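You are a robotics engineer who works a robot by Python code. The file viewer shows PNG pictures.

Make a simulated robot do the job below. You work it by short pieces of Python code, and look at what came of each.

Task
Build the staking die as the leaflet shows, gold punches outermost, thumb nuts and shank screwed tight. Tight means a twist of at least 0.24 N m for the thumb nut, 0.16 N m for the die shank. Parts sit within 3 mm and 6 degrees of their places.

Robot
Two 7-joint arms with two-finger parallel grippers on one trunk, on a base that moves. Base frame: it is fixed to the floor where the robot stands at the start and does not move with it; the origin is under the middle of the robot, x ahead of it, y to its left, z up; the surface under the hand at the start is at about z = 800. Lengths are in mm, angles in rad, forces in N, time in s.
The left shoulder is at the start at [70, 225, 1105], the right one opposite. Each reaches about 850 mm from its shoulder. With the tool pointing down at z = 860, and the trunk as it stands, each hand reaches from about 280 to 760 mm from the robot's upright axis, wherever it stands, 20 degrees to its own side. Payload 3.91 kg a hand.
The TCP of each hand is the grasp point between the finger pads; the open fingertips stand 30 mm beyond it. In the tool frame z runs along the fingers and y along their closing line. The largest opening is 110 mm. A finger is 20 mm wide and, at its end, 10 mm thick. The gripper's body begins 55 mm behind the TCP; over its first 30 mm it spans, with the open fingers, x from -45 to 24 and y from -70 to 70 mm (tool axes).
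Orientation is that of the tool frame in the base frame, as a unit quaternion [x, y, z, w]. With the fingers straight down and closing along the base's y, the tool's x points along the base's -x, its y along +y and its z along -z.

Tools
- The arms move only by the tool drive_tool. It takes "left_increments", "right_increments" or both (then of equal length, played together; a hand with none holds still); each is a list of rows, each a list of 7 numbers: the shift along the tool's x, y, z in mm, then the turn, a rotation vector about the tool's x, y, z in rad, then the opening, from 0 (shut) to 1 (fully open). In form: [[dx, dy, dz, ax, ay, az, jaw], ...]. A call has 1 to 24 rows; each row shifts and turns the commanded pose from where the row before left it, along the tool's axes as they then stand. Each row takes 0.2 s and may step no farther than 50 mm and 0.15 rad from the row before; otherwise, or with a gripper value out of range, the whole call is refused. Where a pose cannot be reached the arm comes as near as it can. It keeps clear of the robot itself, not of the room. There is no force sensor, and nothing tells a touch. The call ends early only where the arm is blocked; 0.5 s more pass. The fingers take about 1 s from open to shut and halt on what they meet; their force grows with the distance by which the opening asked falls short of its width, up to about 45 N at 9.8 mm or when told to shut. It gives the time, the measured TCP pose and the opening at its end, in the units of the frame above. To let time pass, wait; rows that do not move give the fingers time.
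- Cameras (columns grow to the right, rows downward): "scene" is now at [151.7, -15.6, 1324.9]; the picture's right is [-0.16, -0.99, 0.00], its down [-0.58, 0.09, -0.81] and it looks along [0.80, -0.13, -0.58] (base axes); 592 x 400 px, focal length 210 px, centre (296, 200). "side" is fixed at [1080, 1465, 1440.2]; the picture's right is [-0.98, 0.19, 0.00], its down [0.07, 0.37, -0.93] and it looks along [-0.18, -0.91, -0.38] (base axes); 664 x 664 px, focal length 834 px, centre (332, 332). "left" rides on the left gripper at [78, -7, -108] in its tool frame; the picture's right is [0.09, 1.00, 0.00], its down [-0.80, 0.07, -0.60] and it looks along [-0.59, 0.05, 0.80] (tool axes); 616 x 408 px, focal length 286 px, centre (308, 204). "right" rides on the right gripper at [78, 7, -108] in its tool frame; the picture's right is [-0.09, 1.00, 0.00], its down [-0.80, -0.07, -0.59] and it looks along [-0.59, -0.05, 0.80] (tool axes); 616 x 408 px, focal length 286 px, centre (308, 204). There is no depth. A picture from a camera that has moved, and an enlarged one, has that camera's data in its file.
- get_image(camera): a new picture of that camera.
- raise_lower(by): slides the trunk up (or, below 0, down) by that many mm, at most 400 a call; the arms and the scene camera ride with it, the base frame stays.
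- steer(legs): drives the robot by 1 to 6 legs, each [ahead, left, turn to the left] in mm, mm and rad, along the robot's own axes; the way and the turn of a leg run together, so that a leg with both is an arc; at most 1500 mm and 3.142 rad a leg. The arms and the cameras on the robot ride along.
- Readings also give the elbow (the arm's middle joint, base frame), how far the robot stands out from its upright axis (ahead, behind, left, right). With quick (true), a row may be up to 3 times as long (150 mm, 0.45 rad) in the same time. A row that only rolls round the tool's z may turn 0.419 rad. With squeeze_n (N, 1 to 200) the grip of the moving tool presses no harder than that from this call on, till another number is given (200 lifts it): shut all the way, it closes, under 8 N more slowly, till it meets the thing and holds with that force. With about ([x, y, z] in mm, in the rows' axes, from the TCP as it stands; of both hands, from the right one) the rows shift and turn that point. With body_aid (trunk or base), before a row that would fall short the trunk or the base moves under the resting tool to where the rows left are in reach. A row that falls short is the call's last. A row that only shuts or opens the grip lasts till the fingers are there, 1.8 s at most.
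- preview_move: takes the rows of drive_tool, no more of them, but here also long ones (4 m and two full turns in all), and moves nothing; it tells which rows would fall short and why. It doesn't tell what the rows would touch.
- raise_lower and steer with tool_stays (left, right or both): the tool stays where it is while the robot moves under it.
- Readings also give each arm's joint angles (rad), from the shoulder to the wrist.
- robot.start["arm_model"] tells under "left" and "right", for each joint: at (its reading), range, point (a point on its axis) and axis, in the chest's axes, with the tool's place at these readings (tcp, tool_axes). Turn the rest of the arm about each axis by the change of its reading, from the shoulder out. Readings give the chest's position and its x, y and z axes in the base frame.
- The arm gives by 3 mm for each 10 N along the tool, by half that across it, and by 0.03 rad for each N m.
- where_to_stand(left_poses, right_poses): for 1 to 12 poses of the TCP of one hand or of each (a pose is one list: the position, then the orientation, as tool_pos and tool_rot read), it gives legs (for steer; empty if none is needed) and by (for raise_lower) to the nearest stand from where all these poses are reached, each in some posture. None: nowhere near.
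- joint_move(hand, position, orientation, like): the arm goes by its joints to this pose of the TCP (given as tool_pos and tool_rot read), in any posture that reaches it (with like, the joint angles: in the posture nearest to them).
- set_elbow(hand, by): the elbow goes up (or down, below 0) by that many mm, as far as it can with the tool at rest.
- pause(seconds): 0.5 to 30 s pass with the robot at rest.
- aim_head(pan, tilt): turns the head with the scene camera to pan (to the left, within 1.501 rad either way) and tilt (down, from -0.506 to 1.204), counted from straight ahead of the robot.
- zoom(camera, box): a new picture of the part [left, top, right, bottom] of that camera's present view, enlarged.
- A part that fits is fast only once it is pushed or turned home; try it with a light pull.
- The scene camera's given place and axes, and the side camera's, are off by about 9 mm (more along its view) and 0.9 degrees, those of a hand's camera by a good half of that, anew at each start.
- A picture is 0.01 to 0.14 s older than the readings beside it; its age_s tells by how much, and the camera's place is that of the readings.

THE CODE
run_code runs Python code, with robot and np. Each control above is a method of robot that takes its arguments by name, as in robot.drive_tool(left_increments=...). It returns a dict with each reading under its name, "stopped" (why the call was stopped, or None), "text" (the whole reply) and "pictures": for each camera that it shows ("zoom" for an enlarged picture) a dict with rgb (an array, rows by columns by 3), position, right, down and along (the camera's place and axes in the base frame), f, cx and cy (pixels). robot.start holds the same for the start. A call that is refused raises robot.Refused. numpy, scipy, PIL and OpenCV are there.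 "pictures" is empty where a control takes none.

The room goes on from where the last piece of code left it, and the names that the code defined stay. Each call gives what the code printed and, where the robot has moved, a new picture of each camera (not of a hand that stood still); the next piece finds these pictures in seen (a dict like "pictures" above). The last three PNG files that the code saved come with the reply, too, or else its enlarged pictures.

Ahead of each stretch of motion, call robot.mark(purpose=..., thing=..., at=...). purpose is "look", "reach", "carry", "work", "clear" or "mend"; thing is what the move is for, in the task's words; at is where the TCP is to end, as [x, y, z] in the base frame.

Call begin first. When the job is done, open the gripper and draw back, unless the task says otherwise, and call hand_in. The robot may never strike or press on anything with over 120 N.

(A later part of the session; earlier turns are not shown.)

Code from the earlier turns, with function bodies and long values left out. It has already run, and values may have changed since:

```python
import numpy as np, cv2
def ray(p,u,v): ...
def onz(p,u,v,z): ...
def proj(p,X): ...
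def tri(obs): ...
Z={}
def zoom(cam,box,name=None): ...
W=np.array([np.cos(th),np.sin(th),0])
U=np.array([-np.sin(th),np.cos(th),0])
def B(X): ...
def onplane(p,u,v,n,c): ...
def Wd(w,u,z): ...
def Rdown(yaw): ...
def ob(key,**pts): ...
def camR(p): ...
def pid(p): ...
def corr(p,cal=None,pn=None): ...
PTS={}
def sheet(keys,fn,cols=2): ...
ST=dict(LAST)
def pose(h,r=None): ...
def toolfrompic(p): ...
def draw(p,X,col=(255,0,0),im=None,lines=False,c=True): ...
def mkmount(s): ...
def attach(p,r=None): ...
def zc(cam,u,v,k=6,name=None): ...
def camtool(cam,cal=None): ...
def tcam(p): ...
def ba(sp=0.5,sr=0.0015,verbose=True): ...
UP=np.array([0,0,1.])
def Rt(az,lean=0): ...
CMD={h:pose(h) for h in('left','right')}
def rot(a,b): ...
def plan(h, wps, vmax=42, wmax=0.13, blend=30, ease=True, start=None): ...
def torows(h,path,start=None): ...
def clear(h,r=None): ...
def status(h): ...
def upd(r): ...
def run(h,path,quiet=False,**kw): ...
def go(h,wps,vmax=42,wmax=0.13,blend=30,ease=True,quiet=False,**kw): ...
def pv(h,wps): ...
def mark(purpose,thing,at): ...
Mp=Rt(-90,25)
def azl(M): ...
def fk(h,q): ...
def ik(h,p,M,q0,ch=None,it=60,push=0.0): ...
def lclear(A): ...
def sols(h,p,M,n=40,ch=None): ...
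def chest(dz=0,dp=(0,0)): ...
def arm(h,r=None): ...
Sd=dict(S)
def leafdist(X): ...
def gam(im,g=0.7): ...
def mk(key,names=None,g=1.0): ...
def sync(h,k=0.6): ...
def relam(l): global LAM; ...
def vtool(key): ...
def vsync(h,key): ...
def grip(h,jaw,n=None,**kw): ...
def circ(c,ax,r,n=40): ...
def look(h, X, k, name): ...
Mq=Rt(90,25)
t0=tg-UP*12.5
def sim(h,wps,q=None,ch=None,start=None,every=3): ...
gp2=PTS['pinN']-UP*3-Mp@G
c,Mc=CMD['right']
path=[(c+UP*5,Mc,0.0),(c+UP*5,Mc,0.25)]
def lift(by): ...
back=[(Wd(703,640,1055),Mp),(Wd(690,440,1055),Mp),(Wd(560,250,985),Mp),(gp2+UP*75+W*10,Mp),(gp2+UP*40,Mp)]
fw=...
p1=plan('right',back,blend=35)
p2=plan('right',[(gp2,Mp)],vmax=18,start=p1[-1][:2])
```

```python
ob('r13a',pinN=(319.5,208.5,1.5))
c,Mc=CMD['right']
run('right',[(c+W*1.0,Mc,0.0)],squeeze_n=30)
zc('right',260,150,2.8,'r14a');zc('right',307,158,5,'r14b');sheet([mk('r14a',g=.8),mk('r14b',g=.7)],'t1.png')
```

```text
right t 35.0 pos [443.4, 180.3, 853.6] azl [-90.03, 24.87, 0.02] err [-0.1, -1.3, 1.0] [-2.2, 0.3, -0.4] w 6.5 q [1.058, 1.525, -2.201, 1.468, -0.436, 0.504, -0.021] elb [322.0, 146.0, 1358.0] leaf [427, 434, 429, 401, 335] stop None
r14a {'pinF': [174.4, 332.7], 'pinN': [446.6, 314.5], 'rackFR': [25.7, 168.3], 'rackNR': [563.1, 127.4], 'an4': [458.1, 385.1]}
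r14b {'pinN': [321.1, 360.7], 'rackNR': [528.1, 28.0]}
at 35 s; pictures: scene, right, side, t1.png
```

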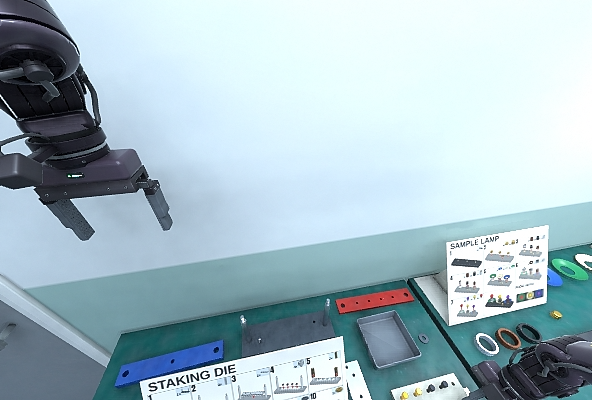

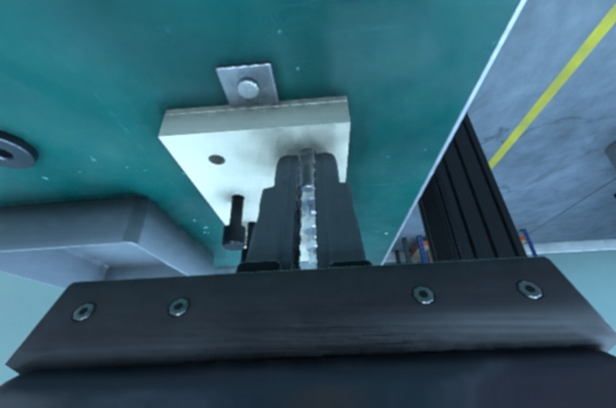

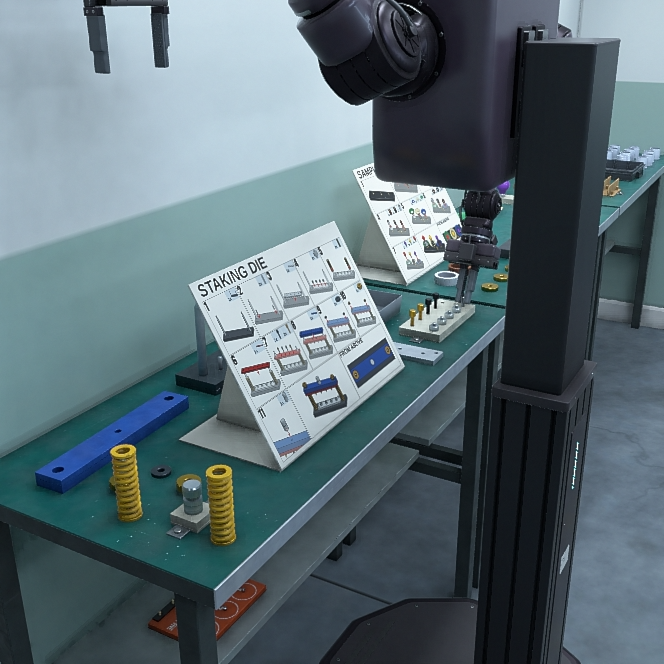

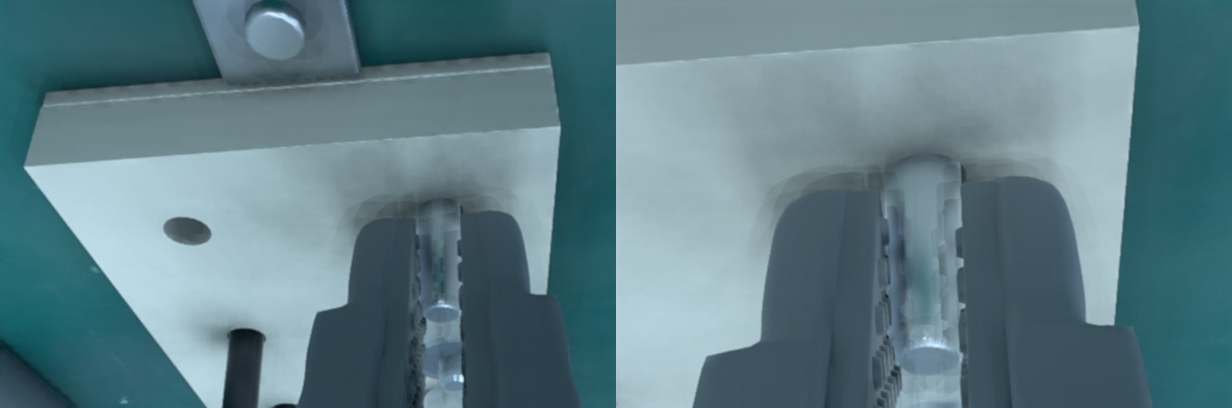

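```python
ob('r14a',rackFR=(24,167),rackNR=(560,126));ob('r14b',rackNR=(522,26,2))
ba(verbose=('pinN','dowL','holeL','holeR','topL','topR','blueR','blueM','blueL','nut1','wash2'))
t,M=vtool('r14b');X=onz(corr(Z['r14b']),314,357,PTS['pinN'][2]);print(B(X),B(PTS['pinN']))
ptop=M.T@(X-t);ptop[1]=0;pax=M.T@(-UP);pax[1]=0;pbot=ptop+36*pax;print(ptop,pax)
t0,M0=CMD['right']
wps=[(t0+UP*55,Mp),(Wd(570,260,1000),Rt(-70,20)),(Wd(665,390,1060),Rt(0,5)),(Wd(712,510,1065),Rt(70,15)),(Wd(727,558,1025),Rt(90,22)),(Wd(727,548,960),Mq)]
r=pv('right',wps+[(Wd(727,540,855),Mq)])
if 'every row' in r['text']:
    mark('carry','dowel pin',Wd(727,539,860))
    p1=plan('right',[(t0+UP*24,M0)],vmax=12,ease=False)
    p2=plan('right',wps,blend=25,start=p1[-1][:2],wmax=0.145);print(len(p1+p2))
    run('right',p1+p2)
```

```text
cost 33.1 n 159
left [-1.34, 1.22, 9.34] [3.1, 1.5, -0.1] sd [0.42, 0.39, 0.53] [2.0, 2.1, 1.6]
right [-0.59, -1.77, 9.35] [4.5, 5.8, -5.7] sd [0.28, 0.28, 0.47] [1.5, 1.3, 1.2]
scene [-0.87, 3.04, 12.64] [-2.4, 9.0, 18.1] sd [2.34, 2.16, 1.92] [3.4, 3.2, 2.6]
side [-3.74, -0.08, -6.61] [7.1, 9.3, 10.3] sd [3.58, 5.7, 2.4] [3.5, 2.2, 2.4]
holeR [727.63, 532.08, 821.02] [0.5, 0.52, 1.09]
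topR [714.69, 498.05, 976.01] [0.41, 0.45, 0.78]
holeL [702.48, 720.23, 821.13] [0.4, 0.45, 0.64]
topL [715.86, 754.17, 976.09] [0.39, 0.38, 0.49]
blueR [707.7, 858.14, 820.82] [0.57, 0.62, 0.99]
blueM [702.95, 985.96, 820.75] [0.72, 0.79, 1.16]
blueL [697.87, 1114.3, 820.19] [1.01, 1.09, 1.5]
pinN [442.41, 189.34, 839.1] [0.42, 0.49, 0.53]
wash2 [590.38, 1010.64, 811.92] [4.72, 9.31, 5.93]
nut1 [523.55, 1038.34, 815.54] [4.42, 12.12, 6.54]
dowL [702.76, 719.16, 846.55] [0.72, 0.77, 1.29]
[442.75 189.08 839.1 ] [442.41 189.34 839.1 ]
[-2.   0.  16.3] [0.42 0.   0.91]
every row is in reach
30
right t 42.7 pos [727.5, 547.5, 960.7] azl [90.04, 25.01, 0.32] err [0.5, -0.5, 0.7] [-0.2, -5.6, 0.7] w 6.5 q [1.611, -0.028, -2.334, 1.288, -1.264, 0.122, -1.843] elb [609.0, 462.0, 1382.0] leaf [321, 188, 156, 142, 141] stop None
at 43 s; pictures: scene, right, side
```

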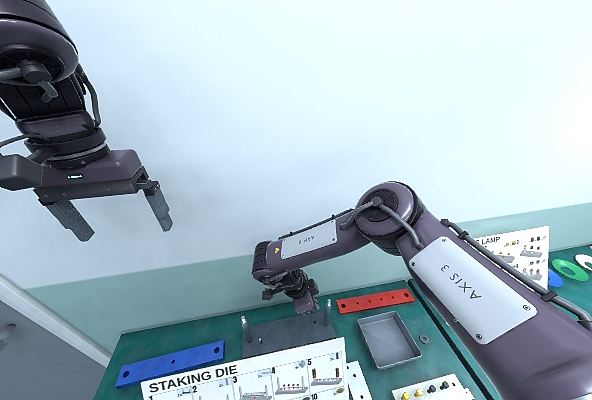

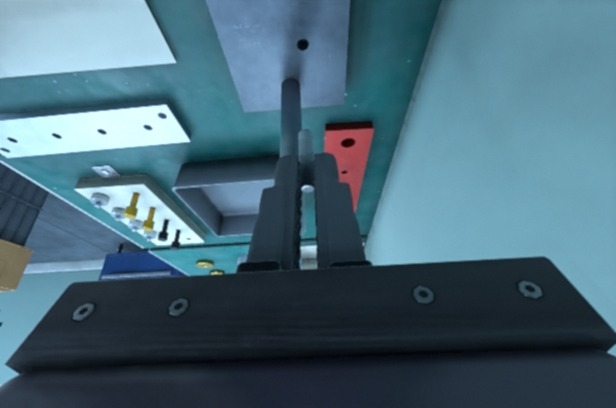

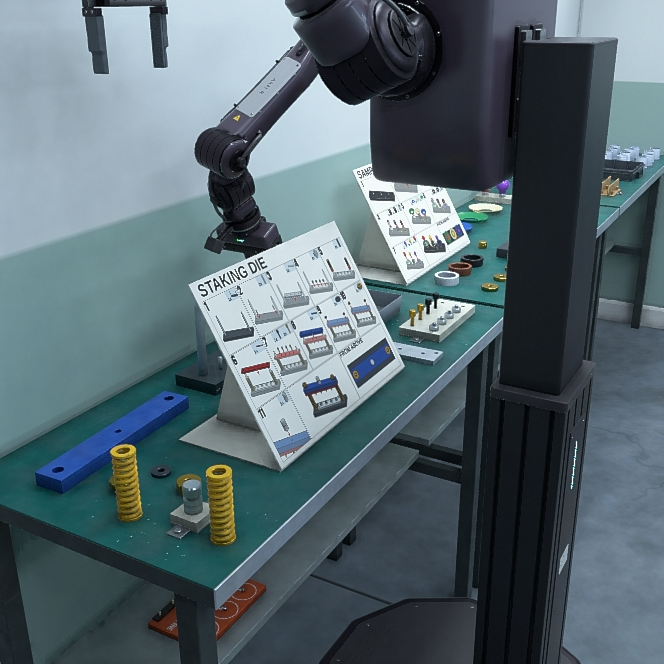

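```python
zc('right',300,70,4,'r15a');zc('right',330,160,4,'r15b');zc('right',135,128,5,'r15c');zc('right',50,135,5,'r15d')
im=mk('r15b',g=.7);q=tcam(Z['r15b']);im=draw(q,circ(pbot-pax*1.5,pax,4),im=im,lines=True,c=False);im=draw(q,circ(ptop,pax,2.5),im=im,lines=True,c=False)
sheet([mk('r15a',g=.7),im],'t1.png');sheet([mk('r15c'),mk('r15d')],'t2.png')
```

```text
r15b {'k1': [341.4, 20.5], 'redL': [376.9, 133.5], 'red4': [362.8, 251.6], 'redFL': [479.5, 76.5], 'red3': [353.3, 330.2], 'red2': [346.0, 393.9]}
r15a {'holeR': [315.5, 99.9], 'cFR': [480.8, 338.2], 'k1': [461.4, 380.5]}
r15c {'dp3': [139.6, 226.8]}
r15d {'dN': [22.6, 281.0], 'dp1': [56.5, 230.2], 'dp2': [278.0, 210.2], 'dpNR': [31.0, 316.8], 'dp3': [503.1, 192.1]}
at 43 s; pictures: t1.png, t2.png
```

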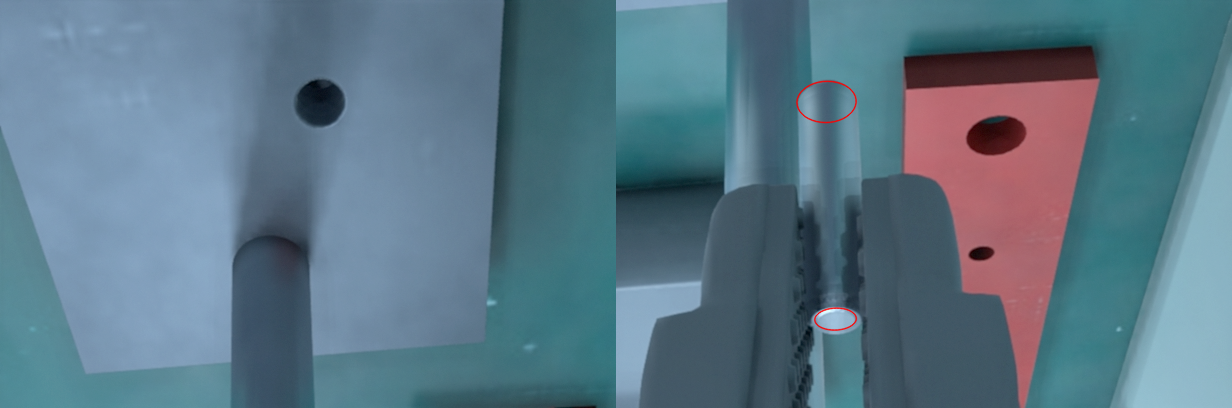

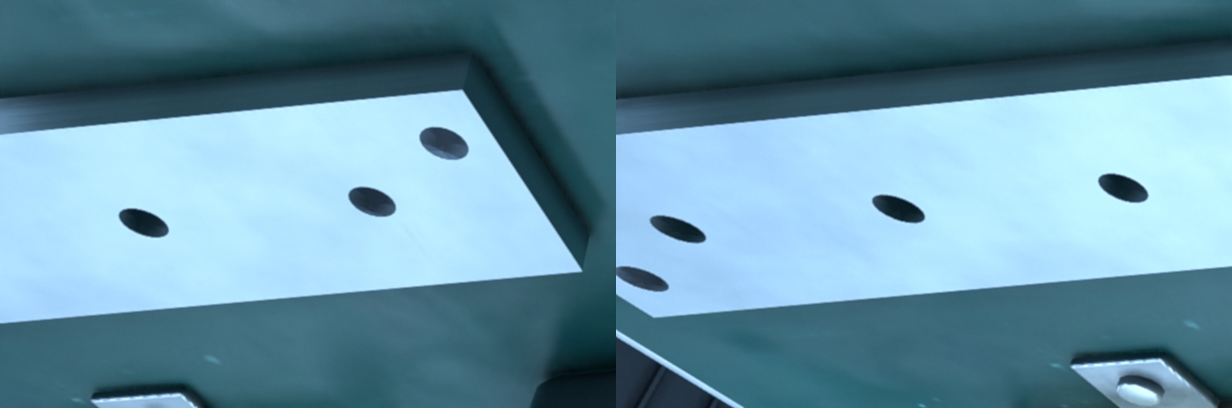

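```python
ob('r15a',holeR=(320,103),cFR=(485,341.5),cNR=(86,373))
ob('r15b',redL=(380.5,135),red4=(365.5,253.5),redFL=(483,78),redNL=(289,89))
ob('r15c',dp3=(143.5,223),dp4=(372,201.5),dF=(444,143.5),dpFL=(462,90),dpFR=(583,271))
ob('r15d',dN=(26,279,1.5),dp1=(62,229),dp2=(282.5,209),dpNR=(38,317,1.5))
ob('r1',dF=(17,14,1.5),dpFL=(38,31,1.5))
ba(verbose=('holeL','holeR','topL','topR','dN','dF','dp1','dp2','dp3','dp4','dpFL','dpNL','dpNR'))
pbot=pbot+np.array([0,0.2,0])
vsync('right','r15a')
tg=PTS['holeR']-Mq@pbot
go('right',[(tg+UP*45+U*2,Mq),(tg+UP*6,Mq)],vmax=30,blend=15)
p=look('right',PTS['holeR']+UP*8,6,'r16a');zc('right',300,130,2.5,'r16b')
im=mk('r16a',g=.7);q=tcam(p)
im=draw(q,circ(pbot-pax*1.5,pax,4),im=im,lines=True,c=False);im=draw(p,circ(PTS['holeR'],UP,4.5),(0,255,0),im=im,lines=True)
sheet([im,mk('r16b',g=.7)],'t1.png')
```

```text
cost 34.9 n 173
left [-1.26, 1.15, 9.3] [2.6, 1.0, -0.3] sd [0.39, 0.38, 0.53] [2.0, 1.9, 1.6]
right [-0.58, -1.79, 9.23] [4.2, 5.3, -6.2] sd [0.24, 0.26, 0.38] [1.3, 1.0, 1.0]
scene [-1.06, 3.44, 12.46] [-1.4, 9.4, 18.0] sd [2.33, 2.11, 1.89] [3.3, 3.2, 2.6]
side [-4.08, 0.71, -6.02] [7.7, 9.5, 11.0] sd [3.34, 4.82, 2.3] [3.0, 2.0, 1.9]
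holeR [727.77, 531.91, 821.45] [0.33, 0.39, 0.7]
topR [714.77, 497.96, 976.28] [0.35, 0.42, 0.68]
holeL [702.67, 720.05, 821.3] [0.33, 0.34, 0.59]
topL [715.98, 754.05, 976.19] [0.34, 0.33, 0.47]
dN [399.91, 439.34, 809.14] [0.48, 0.51, 0.56]
dp1 [421.74, 452.73, 809.12] [0.47, 0.47, 0.54]
dp2 [469.76, 453.23, 809.21] [0.42, 0.43, 0.51]
dp3 [517.81, 453.87, 809.32] [0.45, 0.4, 0.54]
dpNR [390.09, 427.45, 809.06] [0.48, 0.52, 0.57]
dpNL [389.49, 477.02, 808.99] [0.55, 0.84, 0.64]
dF [588.01, 467.99, 809.67] [0.94, 0.41, 1.03]
dpFL [597.87, 480.1, 809.73] [0.94, 0.41, 1.07]
vsync [-0.06 -0.34  0.9 ] [ 0.07 -4.07  0.14]
right t 43.9 pos [726.5, 540.1, 877.7] azl [90.01, 24.97, -0.3] err [-1.0, -0.6, 0.3] [0.4, 5.3, 0.2] w 6.5 q [1.36, -0.075, -2.349, 0.995, -1.213, 0.035, -1.969] elb [601.0, 477.0, 1308.0] leaf [246, 147, 142, 144, 157] stop None
r16a {'holeR': [296.6, 146.8]}
r16b {'holeR': [324.4, 190.2], 'cFR': [447.7, 325.1], 'k1': [431.1, 349.5], 'redL': [452.6, 396.6], 'redFL': [530.4, 366.7]}
at 44 s; pictures: scene, right, side, t1.png
```

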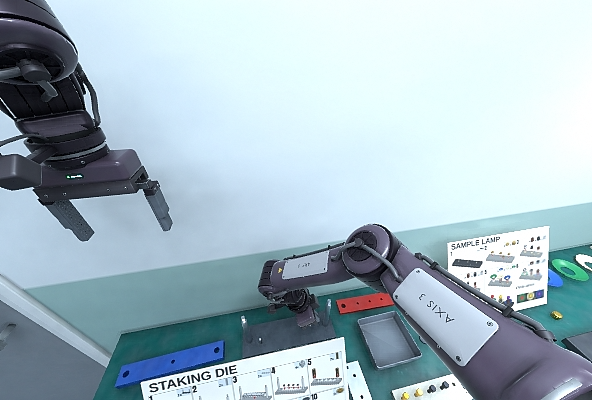

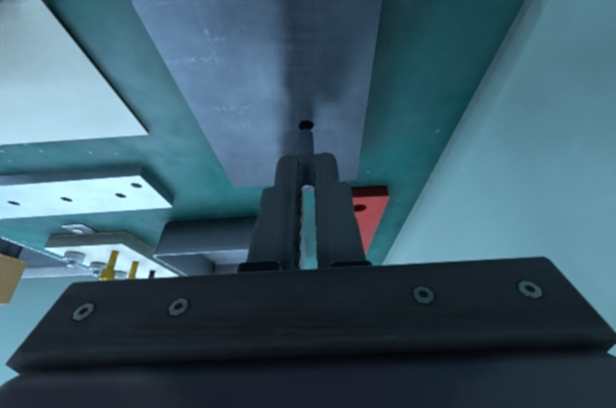

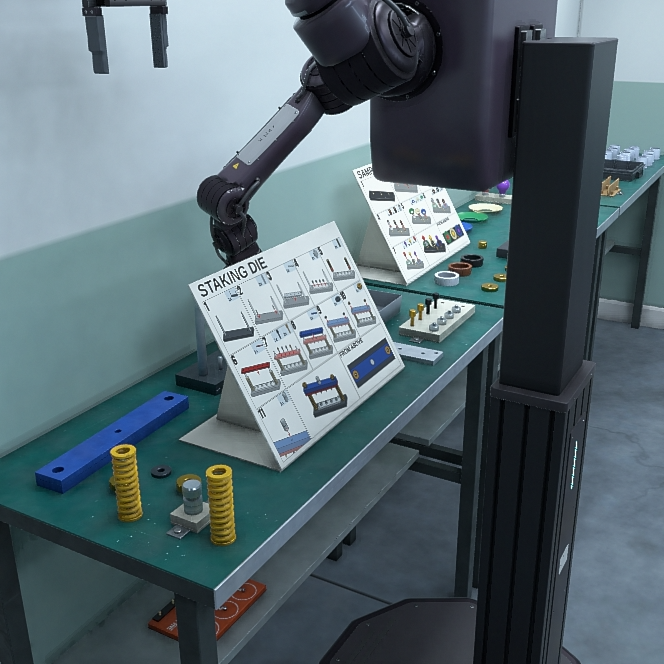

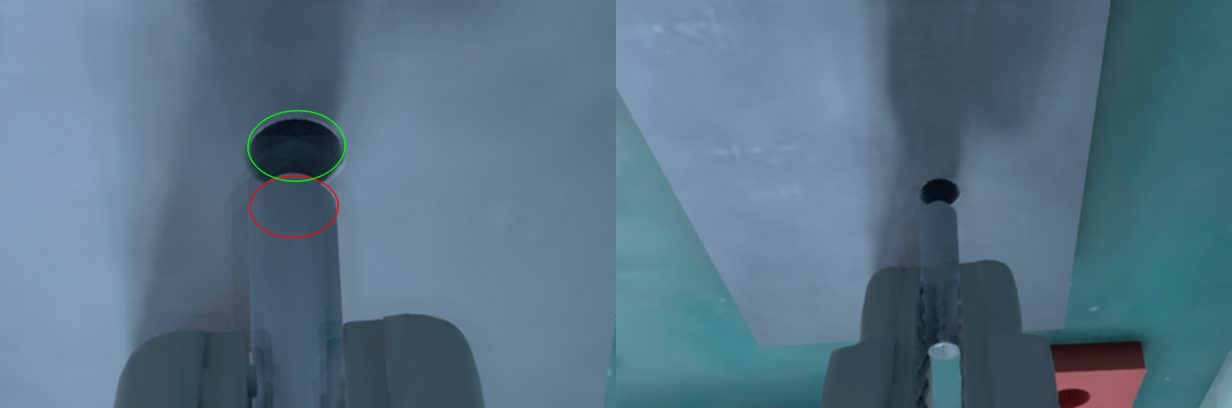

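```python
ob('r16a',holeR=(296.5,154,1.5));ob('r16b',cFR=(448.5,329),cNR=(147,346))
ba(verbose=('holeR',))
vsync('right','r16a')
tg=PTS['holeR']-Mq@pbot
go('right',[(tg+UP*3,Mq),(tg-UP*5,Mq)],vmax=5,blend=2)
d=(tg-pose('right')[0])[2];print('depth',d)
if d>2.5:
    mark('work','dowel pin',tg-UP*12)
    go('right',[(tg-UP*17,Mq)],vmax=6);print('depth',(tg-pose('right')[0])[2])
look('right',PTS['holeR']+UP*10,5,'r17a');sheet([mk('r17a',g=.7)],'t1.png',1);print(proj(tcam(Z['r17a']),ptop))
```

```text
cost 36.7 n 177
left [-1.2, 1.13, 9.29] [2.5, 0.7, -0.5] sd [0.39, 0.38, 0.53] [2.0, 1.9, 1.6]
right [-0.55, -1.81, 9.15] [4.1, 5.1, -6.2] sd [0.24, 0.26, 0.37] [1.3, 1.0, 1.0]
scene [-1.08, 3.54, 12.39] [-1.1, 9.6, 17.9] sd [2.32, 2.11, 1.88] [3.2, 3.2, 2.6]
side [-4.31, -0.1, -5.7] [7.3, 9.6, 10.9] sd [3.33, 4.75, 2.3] [2.9, 2.0, 1.9]
holeR [727.7, 531.8, 821.67] [0.31, 0.35, 0.58]
vsync [-0.17  0.16 -0.5 ] [1.15 6.35 0.11]
right t 45.0 pos [727.9, 539.8, 867.0] azl [90.11, 25.06, 0.15] err [0.4, -0.7, 0.4] [-1.0, -2.6, 1.9] w 6.5 q [1.335, -0.087, -2.363, 0.965, -1.199, 0.026, -1.97] elb [596.0, 481.0, 1304.0] leaf [238, 140, 140, 143, 160] stop None
depth 4.592251138735037
right t 45.8 pos [728.1, 541.0, 859.1] azl [89.92, 25.48, 0.26] err [0.6, 0.5, 4.5] [-8.3, -4.5, -1.4] w 6.5 q [1.279, -0.08, -2.295, 0.895, -1.232, -0.038, -2.032] elb [588.0, 480.0, 1286.0] leaf [222, 136, 142, 145, 164] stop None
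depth 12.492251138735014
r17a {'holeR': [306.1, 127.0], 'cFR': [565.9, 373.1]}
[315.67 315.73]
at 46 s; pictures: scene, right, side, t1.png
```

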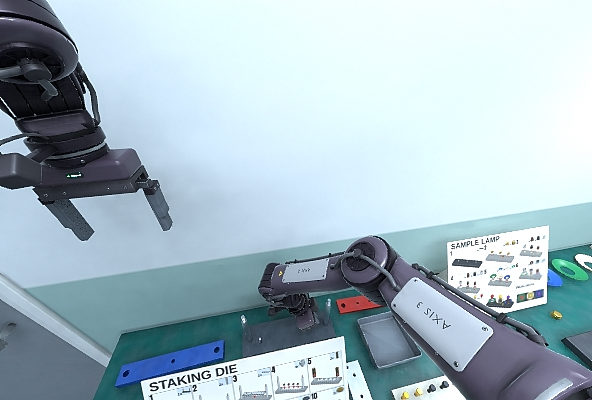

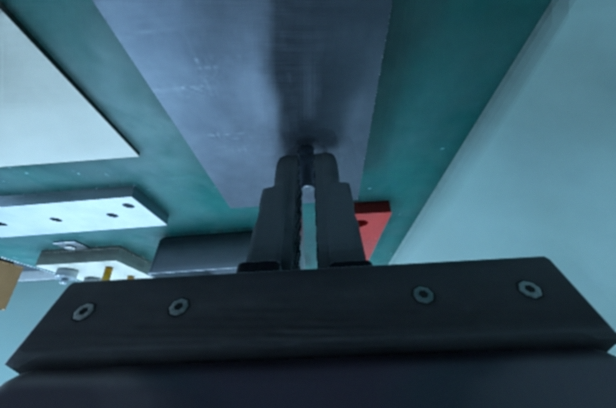

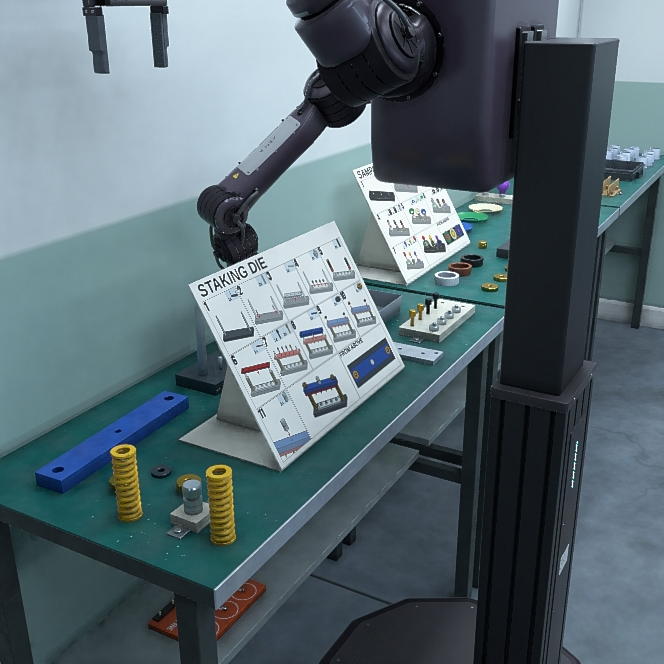

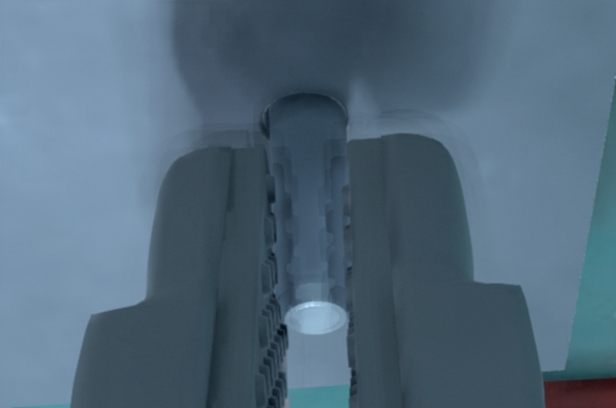

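```python
zc('right',120,165,5,'r17b');zc('scene',345,350,6,'s17');zc('scene',95,180,3,'s17b');zc('side',130,45,5,'d17')
t,M=pose('left')
def boxlines(p,t,M,lo,hi,col,im):
    for z in (lo[2],hi[2]):
        im=draw(p,[t+M@np.array([x,y,z]) for x,y in((lo[0],lo[1]),(hi[0],lo[1]),(hi[0],hi[1]),(lo[0],hi[1]))],col,im,lines=True)
    return im
a=boxlines(Z['s17b'],t,M,(-24,-60,-120),(24,60,-55),(255,0,0),gam(Z['s17b']['rgb']).copy())
b=boxlines(Z['d17'],t,M,(-24,-60,-120),(24,60,-55),(255,0,0),gam(Z['d17']['rgb']).copy())
sheet([mk('r17b'),mk('s17')],'t1.png');sheet([a,b],'t2.png')
```

```text
r17b {'dpFL': [369.8, 366.8]}
s17 {'holeR': [112.9, 30.6], 'dF': [308.6, 303.7], 'dpFL': [278.5, 285.8], 'cNR': [242.8, 118.6]}
at 46 s; pictures: t1.png, t2.png
```

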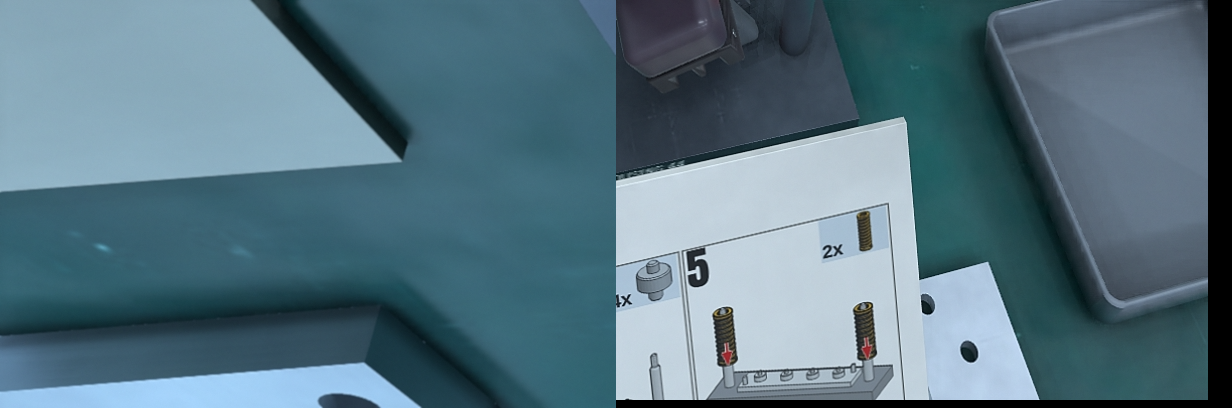

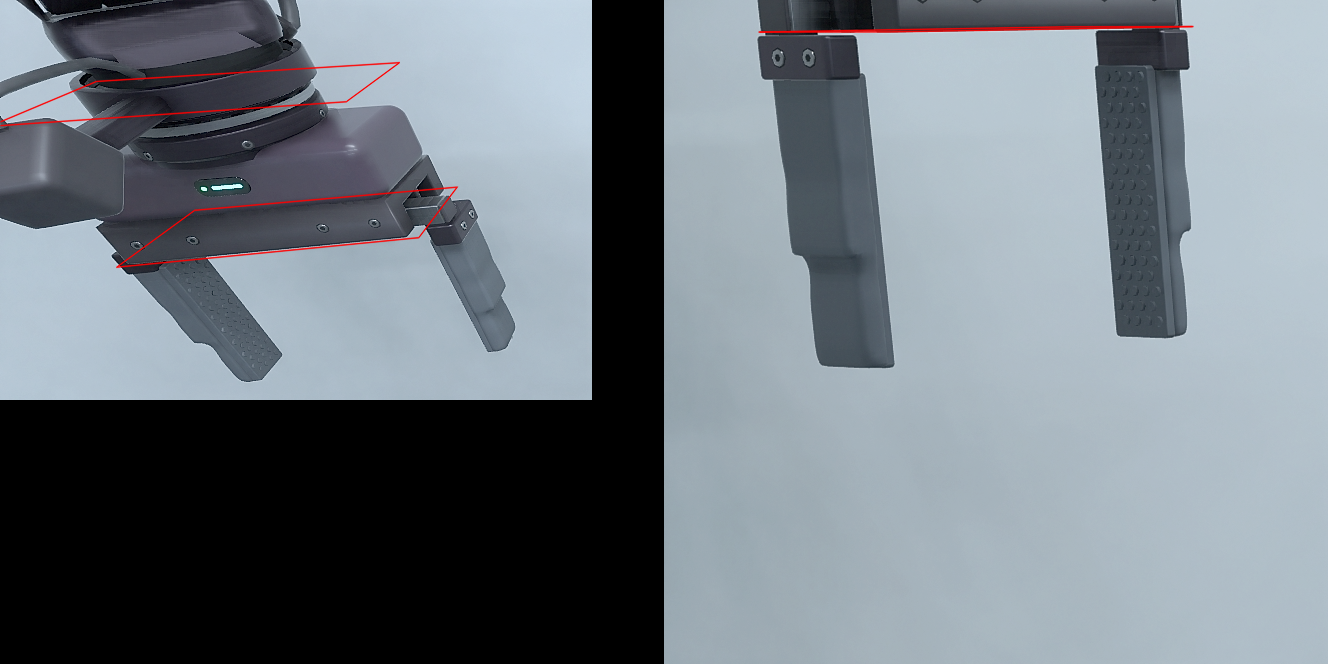

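```python
print('foot',B(onz(corr(Z['r17b']),403,161,804)))
X,e=tri([(corr(Z['s17']),290,122),(corr(Sd),335,222)]);print('top corner',B(X),e)
def boxpts(lo,hi,s=12):
    g=[np.linspace(a,b,max(2,int(np.ceil((b-a)/s))+1)) for a,b in zip(lo,hi)]
    P=np.array(np.meshgrid(*g,indexing='ij')).reshape(3,-1).T
    on=np.zeros(len(P),bool)
    for i in range(3): on|=(P[:,i]==lo[i])|(P[:,i]==hi[i])
    return P[on]
def cylpts(r,z0,z1): return np.array([[r*np.cos(a),r*np.sin(a),z] for z in np.linspace(z0,z1,6) for a in np.linspace(0,2*np.pi,24,endpoint=False)])
def handpts(h,jaw,held=None):
    s=1 if h=='right' else -1;o=max(jaw*55,4)
    d={'body':np.vstack([boxpts((-22,-57,-102),(24,57,-55)),boxpts((-45,-22,-100),(-20,22,-55))]),'wrist':np.vstack([cylpts(43,-150,-100),cylpts(60,-230,-150)]),
       'cam':np.vstack([boxpts((60,7*s-19,-140),(108,7*s+19,-92)),boxpts((40,-12,-145),(62,12,-122))]),
       'fing':np.vstack([boxpts((-10,o,-55),(10,o+15,0),8),boxpts((-10,-o-15,-55),(10,-o,0),8),boxpts((-10,o,0),(10,o+10,30),8),boxpts((-10,-o-10,0),(10,-o,30),8)])}
    if held is not None: d['held']=held
    return d
BM=np.stack([W,U,UP])
def sd_box(lo,hi):
    lo=np.array(lo,float);hi=np.array(hi,float)
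    def f(P):
        q=np.maximum(lo-P,P-hi);return np.linalg.norm(np.maximum(q,0),axis=1)+np.minimum(q.max(1),0)
    return f
def sd_cyl(w_,u_,r,z1):
    def f(P):
        a=np.hypot(P[:,0]-w_,P[:,1]-u_)-r;b=P[:,2]-z1;return np.hypot(np.maximum(a,0),np.maximum(b,0))+np.minimum(np.maximum(a,b),0)
    return f
def sd_leaf(P):
    a=np.array([436,800.]);b=np.array([583,1065.]);p=P[:,[0,2]];k=np.clip((p-a)@(b-a)/((b-a)@(b-a)),0,1)
    d=np.linalg.norm(p-a-k[:,None]*(b-a),axis=1)-4;du=np.maximum(np.maximum(515-P[:,1],P[:,1]-939),0);return np.hypot(np.maximum(d,0),du)
OBST={'wall':lambda P:826-P[:,0],'leaf':sd_leaf,'foot':sd_box((436,515,790),(622,939,804)),'gus':sd_box((520,590,790),(612,865,900)),
 'postR':sd_cyl(714.8,498,8,976),'postL':sd_cyl(716,754,8,976),'base':sd_box((670,473,790),(761,778,821.3)),'rack':sd_box((421,168,790),(513,369,817)),
 'punches':sd_box((483,221,790),(499,357,851)),'tray':sd_box((558,238,790),(705,390,838)),'table':lambda P:P[:,2]-801}
def chk(h,path,held=None,lim=25,skip=()):
    best={}
    for i,(p,M,j) in enumerate(path):
        for n,Pt in handpts(h,j,held).items():
            Pw=(Pt@M.T+p)@BM.T
            for o,f in OBST.items():
                if o in skip: continue
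                d=f(Pw).min()
                if d<lim and d<best.get((n,o),(1e9,))[0]: best[(n,o)]=(round(float(d),1),i)
    print('near:',{k[0]+'-'+k[1]:v for k,v in best.items()},'rows',len(path))
    return best
def pvp(h,path,n=24):
    idx=sorted(set(np.round(np.linspace(0,len(path)-1,min(n,len(path)))).astype(int)))
    r=robot.preview_move(**{h+'_increments':torows(h,[path[i] for i in idx])});print(r['text']);return 'every row' in r['text']
c,Mc=CMD['right']
dpc=(PTS['dN']+PTS['dF'])/2;dpa=B(PTS['dp3']-PTS['dp1']);dpaz=np.degrees(np.arctan2(dpa[1],dpa[0]));print(B(dpc),dpaz)
gd=dpc.copy();gd[2]=801+1.2+29.7;gd=gd-U*3;Md=Rt(dpaz,0)
out=[(c+UP*60+U*4,Mq,0.28),(Wd(724,556,990),Rt(88,22),0.35),(Wd(712,520,1045),Rt(70,12),0.45),(Wd(660,430,1040),Rt(35,4),0.6),(Wd(560,415,985),Rt(8,0),0.64),(gd+UP*75-U*8,Md,0.64)]
path=plan('right',out,blend=25,start=(c+UP*4,Mc),wmax=0.145)
chk('right',path+plan('right',[(gd+UP*40,Md,0.64),(gd,Md,0.64)],start=path[-1][:2]))
pl=[(gd,Md,0.45),(gd+UP*60,Md,0.45),(Wd(540,400,985),Rt(0),0.45),(Wd(650,390,1040),Rt(-40),0.45),(Wd(712,480,1050),Rt(-90),0.45),(Wd(715,626,1050),Rt(-90),0.45),(Wd(715,626,853),Rt(-90),0.45)]
pv('right',out+pl)
```

```text
foot [624.33 517.43 804.  ]
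top corner [ 580.58  513.69 1062.32] [0.9, 0.9]
[494.02 453.52 809.6 ] 0.6783055169079428
near: {'body-postR': (18.5, 0), 'fing-postR': (14.4, 0), 'body-leaf': (7.2, 18), 'fing-leaf': (14.2, 18), 'wrist-leaf': (14.5, 19), 'fing-table': (0.9, 19), 'fing-foot': (19.2, 19)} rows 20
every row is in reach
at 46 s; pictures: scene, side
```

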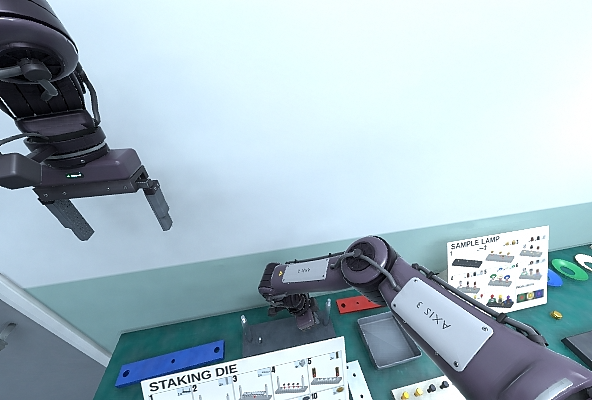

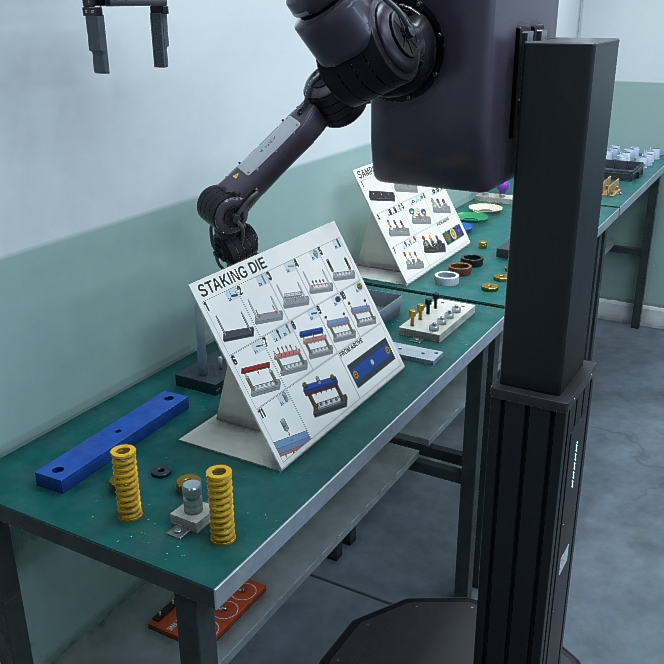

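```python
mark('clear','dowel pin',c+UP*60)
run('right',[(c+UP*3.5,Mc,0.0),(c+UP*3.5,Mc,0.25)],quiet=True)
mark('reach','die plate',gd)
out=[o if o[2]<0.6 else (o[0],o[1],0.66) for o in out]
go('right',out,blend=25,wmax=0.145)
zc('right',305,75,2.2,'r18a');zc('right',310,190,2.8,'r18b');zc('scene',315,322,6,'s18')
sheet([mk('r18a'),mk('r18b')],'t1.png');sheet([mk('s18',g=.7)],'t2.png',1)
```

```text
right t 51.2 pos [492.5, 442.9, 906.3] azl [0.6, 0.0, 0.0] err [-1.5, 0.3, -0.6] [0.0, 0.0, -1.4] w 72.8 q [1.276, 1.037, -2.178, 2.155, -0.866, -0.571, -0.641] elb [461.0, 195.0, 1328.0] leaf [402, 148, 121, 100, 72] stop None
r18a {'rackFL': [565.5, 202.3], 'dp2': [289.2, 340.8], 'dp3': [271.8, 195.9]}
r18b {'rackNL': [569.6, 246.6], 'dN': [333.6, 299.3], 'dp1': [286.6, 247.3], 'dp2': [270.1, 105.9], 'dpNR': [371.1, 319.9], 'dpNL': [221.7, 329.1]}
s18 {'holeR': [291.9, 202.1], 'topR': [377.1, 69.7], 'cFR': [371.3, 127.9], 'k1': [388.0, 130.8], 'redL': [464.3, 103.4], 'red4': [550.2, 88.9], 'redFL': [421.0, 70.0], 'cNR': [421.5, 290.0]}
at 51 s; pictures: scene, right, side, t1.png, t2.png
```

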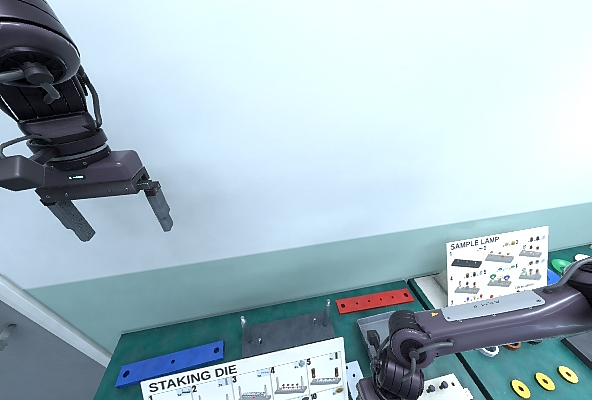

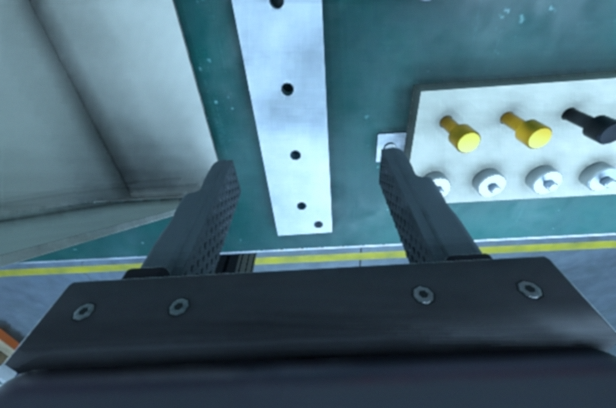

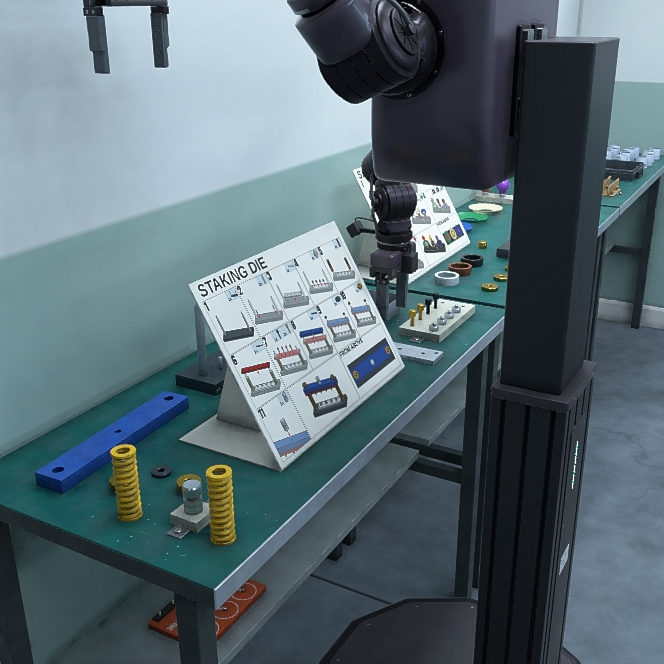

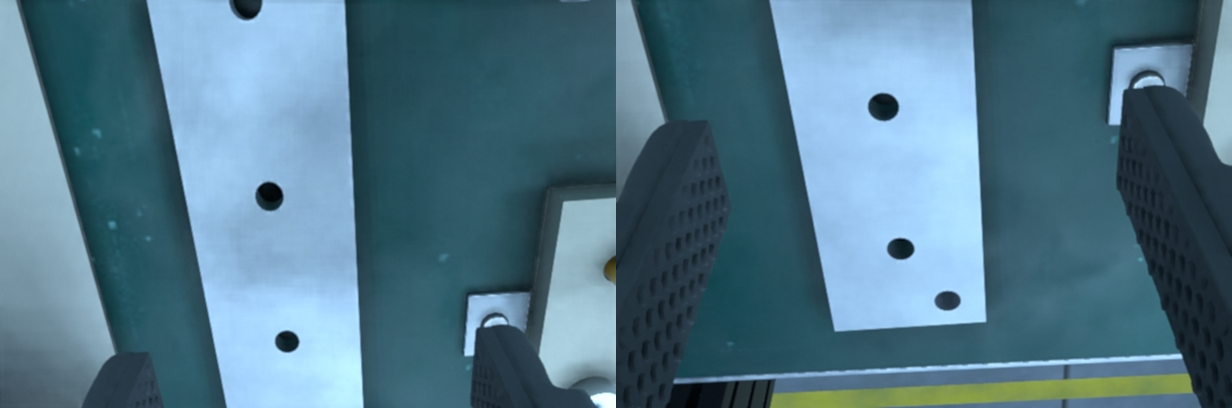

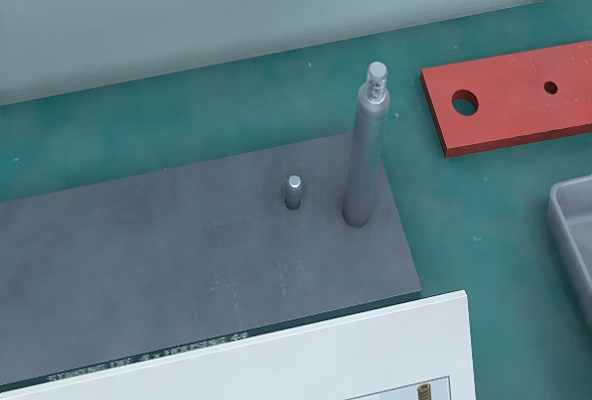

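```python
ob('r18a',dp2=(287,341.5),dp3=(269.5,196.5),dp4=(246,3,2),rackFL=(562,202))
ob('r18b',dN=(331.5,300.5),dp1=(285,248.5),dp2=(267.5,107),dpNR=(371,322),dpNL=(219,331))
ob('s18',topR=(377.5,70.5),redL=(465,103),red4=(551,88),redFL=(421,69),cNR=(422,291),dowR=(294,180))
zc('right',505,160,4,'r18c')
ba(verbose=('dN','dF','dp1','dp2','dp3','dp4'))
vsync('right','r18a')
dpc=(PTS['dp2']+PTS['dp3'])/2;dpa=B(PTS['dp4']-PTS['dp1']);dpaz=np.degrees(np.arctan2(dpa[1],dpa[0]));print(B(dpc),dpaz)
gd=dpc.copy();gd[2]=801+1.0+29.7;gd=gd-U*4.5;Md=Rt(dpaz,0)
go('right',[(gd+UP*35,Md),(gd,Md)],vmax=20,blend=10)
zc('right',305,150,2,'r19a');zc('side',400,330,6,'d19');sheet([mk('r18c'),mk('r19a')],'t1.png');sheet([mk('d19',[])],'t2.png',1)
```

```text
cost 40.2 n 192
left [-1.2, 1.14, 9.29] [2.5, 0.6, -0.4] sd [0.39, 0.38, 0.53] [2.0, 1.9, 1.6]
right [-0.54, -1.81, 9.14] [4.1, 5.1, -5.8] sd [0.24, 0.26, 0.36] [1.3, 1.0, 0.9]
scene [-1.25, 2.94, 13.2] [-2.2, 9.8, 18.1] sd [2.03, 1.89, 1.72] [2.8, 2.8, 2.4]
side [-4.4, -0.86, -5.88] [6.8, 9.7, 10.6] sd [3.28, 4.29, 2.22] [2.6, 2.0, 1.8]
dN [399.9, 439.41, 809.4] [0.41, 0.41, 0.52]
dp1 [421.72, 452.73, 809.37] [0.4, 0.38, 0.5]
dp2 [469.77, 453.29, 809.45] [0.34, 0.33, 0.47]
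dp3 [517.84, 453.9, 809.58] [0.36, 0.32, 0.49]
dp4 [565.6, 454.27, 809.28] [0.56, 0.33, 0.65]
dF [587.98, 467.98, 809.92] [0.93, 0.37, 0.99]
vsync [-0.24 -0.13 -0.06] [-0.69 -0.58 -2.49]
[493.81 453.6  809.51] 0.6110647557079373
right t 52.6 pos [492.9, 449.9, 830.1] azl [0.6, 0.15, -0.07] err [-0.9, 0.8, -1.6] [1.2, 2.6, -0.2] w 72.8 q [1.072, 0.906, -2.152, 1.918, -0.682, -0.585, -0.764] elb [473.0, 220.0, 1282.0] leaf [371, 113, 88, 73, 66] stop None
r18c {'an3': [496.2, 314.5], 'an2': [274.3, 324.5], 'pu2': [443.8, 115.1], 'pu1': [159.7, 132.9], 'an1': [47.2, 337.1]}
r19a {'dp2': [306.4, 338.1], 'dp3': [286.6, 169.9]}
d19 {}
at 53 s; pictures: scene, right, side, t1.png, t2.png
```

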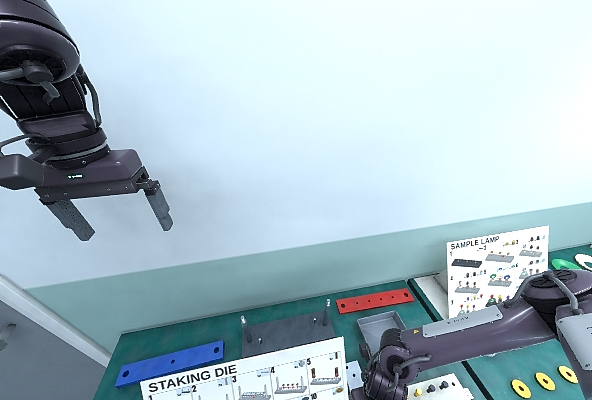

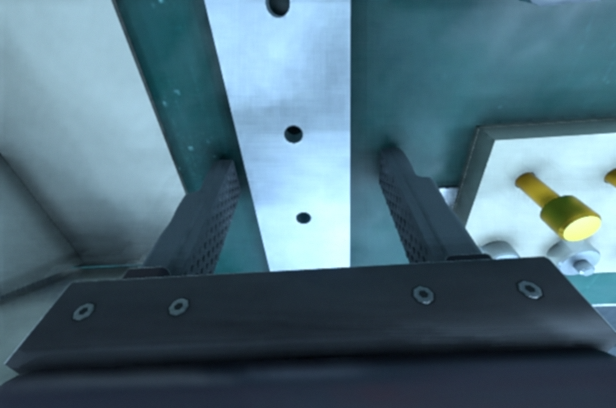

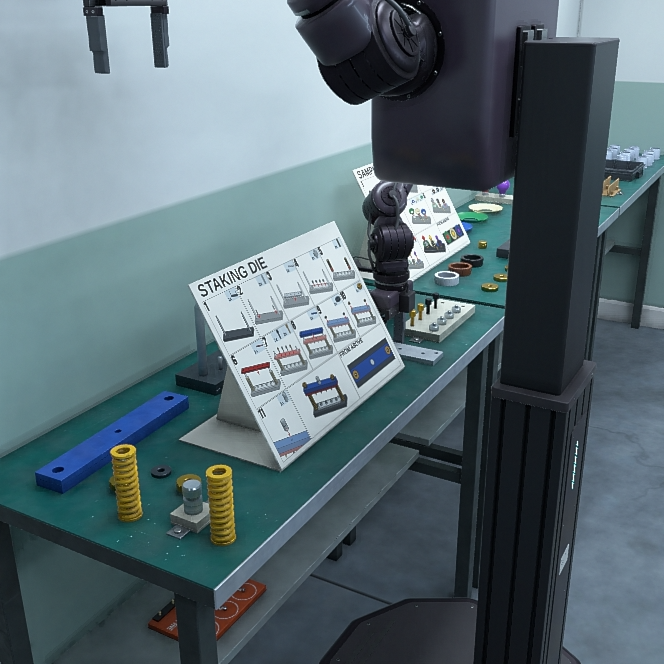

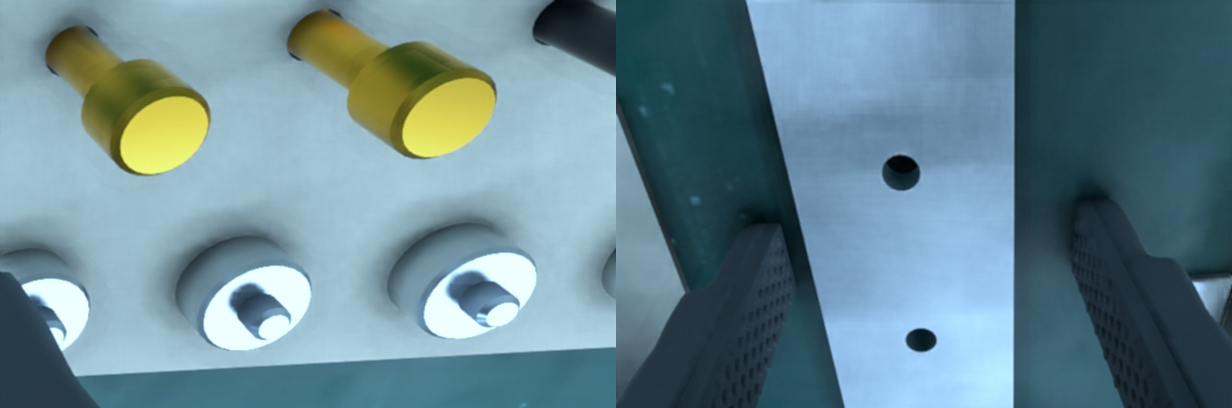

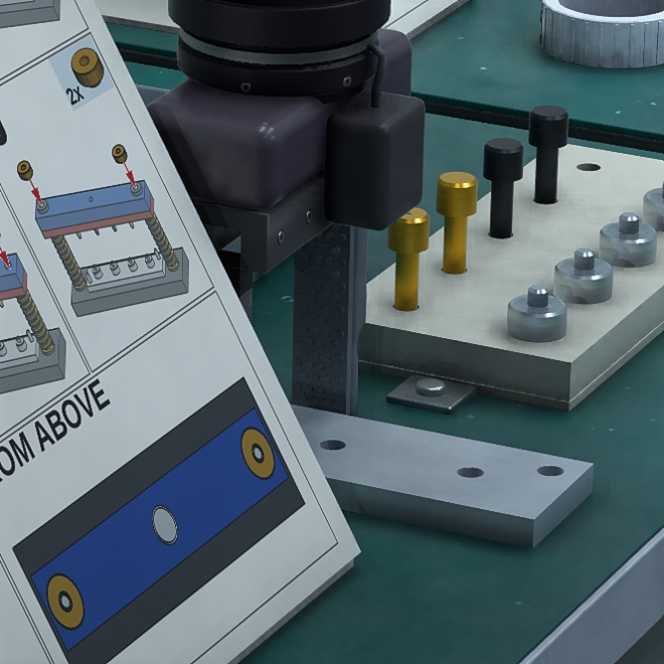

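```python
ob('r18c',pu1=(163.5,133.5,1.5),pu2=(448.5,115.5,1.5),an2=(276,327,2),an3=(501.5,316,2))
ob('r19a',dp2=(305,340),dp3=(285,172.5))
c,Mc=CMD['right']
run('right',[(c+UP*2.0,Mc,0.55),(c+UP*2.0,Mc,0.0)],squeeze_n=200)
zc('right',300,175,3.3,'r20a');zc('right',300,60,3.3,'r20b');zc('side',400,340,6,'d20')
sheet([mk('r20a'),mk('r20b')],'t1.png');sheet([mk('d20')],'t2.png',1)
```

```text
right t 54.2 pos [493.3, 449.5, 832.2] azl [0.49, -0.32, -0.12] err [-0.6, 0.4, -1.5] [2.1, -5.6, -2.1] w 49.3 q [1.073, 0.913, -2.152, 1.93, -0.679, -0.595, -0.766] elb [472.0, 218.0, 1281.0] leaf [372, 115, 90, 74, 66] stop None
r20a {'dp2': [321.7, 336.8], 'dp3': [288.9, 60.8]}
r20b {'dp4': [240.6, 4.2]}
d20 {'pinF': [590.6, 50.4], 'rackFR': [555.9, 82.6], 'wash1': [290.4, 81.5], 'an3': [629.3, 155.2], 'an2': [584.6, 190.4], 'pu4': [548.6, 52.0], 'pu3': [504.2, 84.5], 'pu2': [456.5, 118.7], 'pu1': [407.7, 153.7], 'rackFL': [325.2, 254.6], 'rackNL': [571.3, 301.3], 'an1': [537.9, 228.3], 'dN': [550.5, 410.7], 'dp1': [470.5, 412.4], 'dp2': [332.5, 384.6], 'dpNR': [593.9, 403.5], 'dpNL': [534.5, 459.5], 'dp3': [197.9, 357.5], 'dp4': [68.0, 332.3]}
at 54 s; pictures: scene, right, side, t1.png, t2.png
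```

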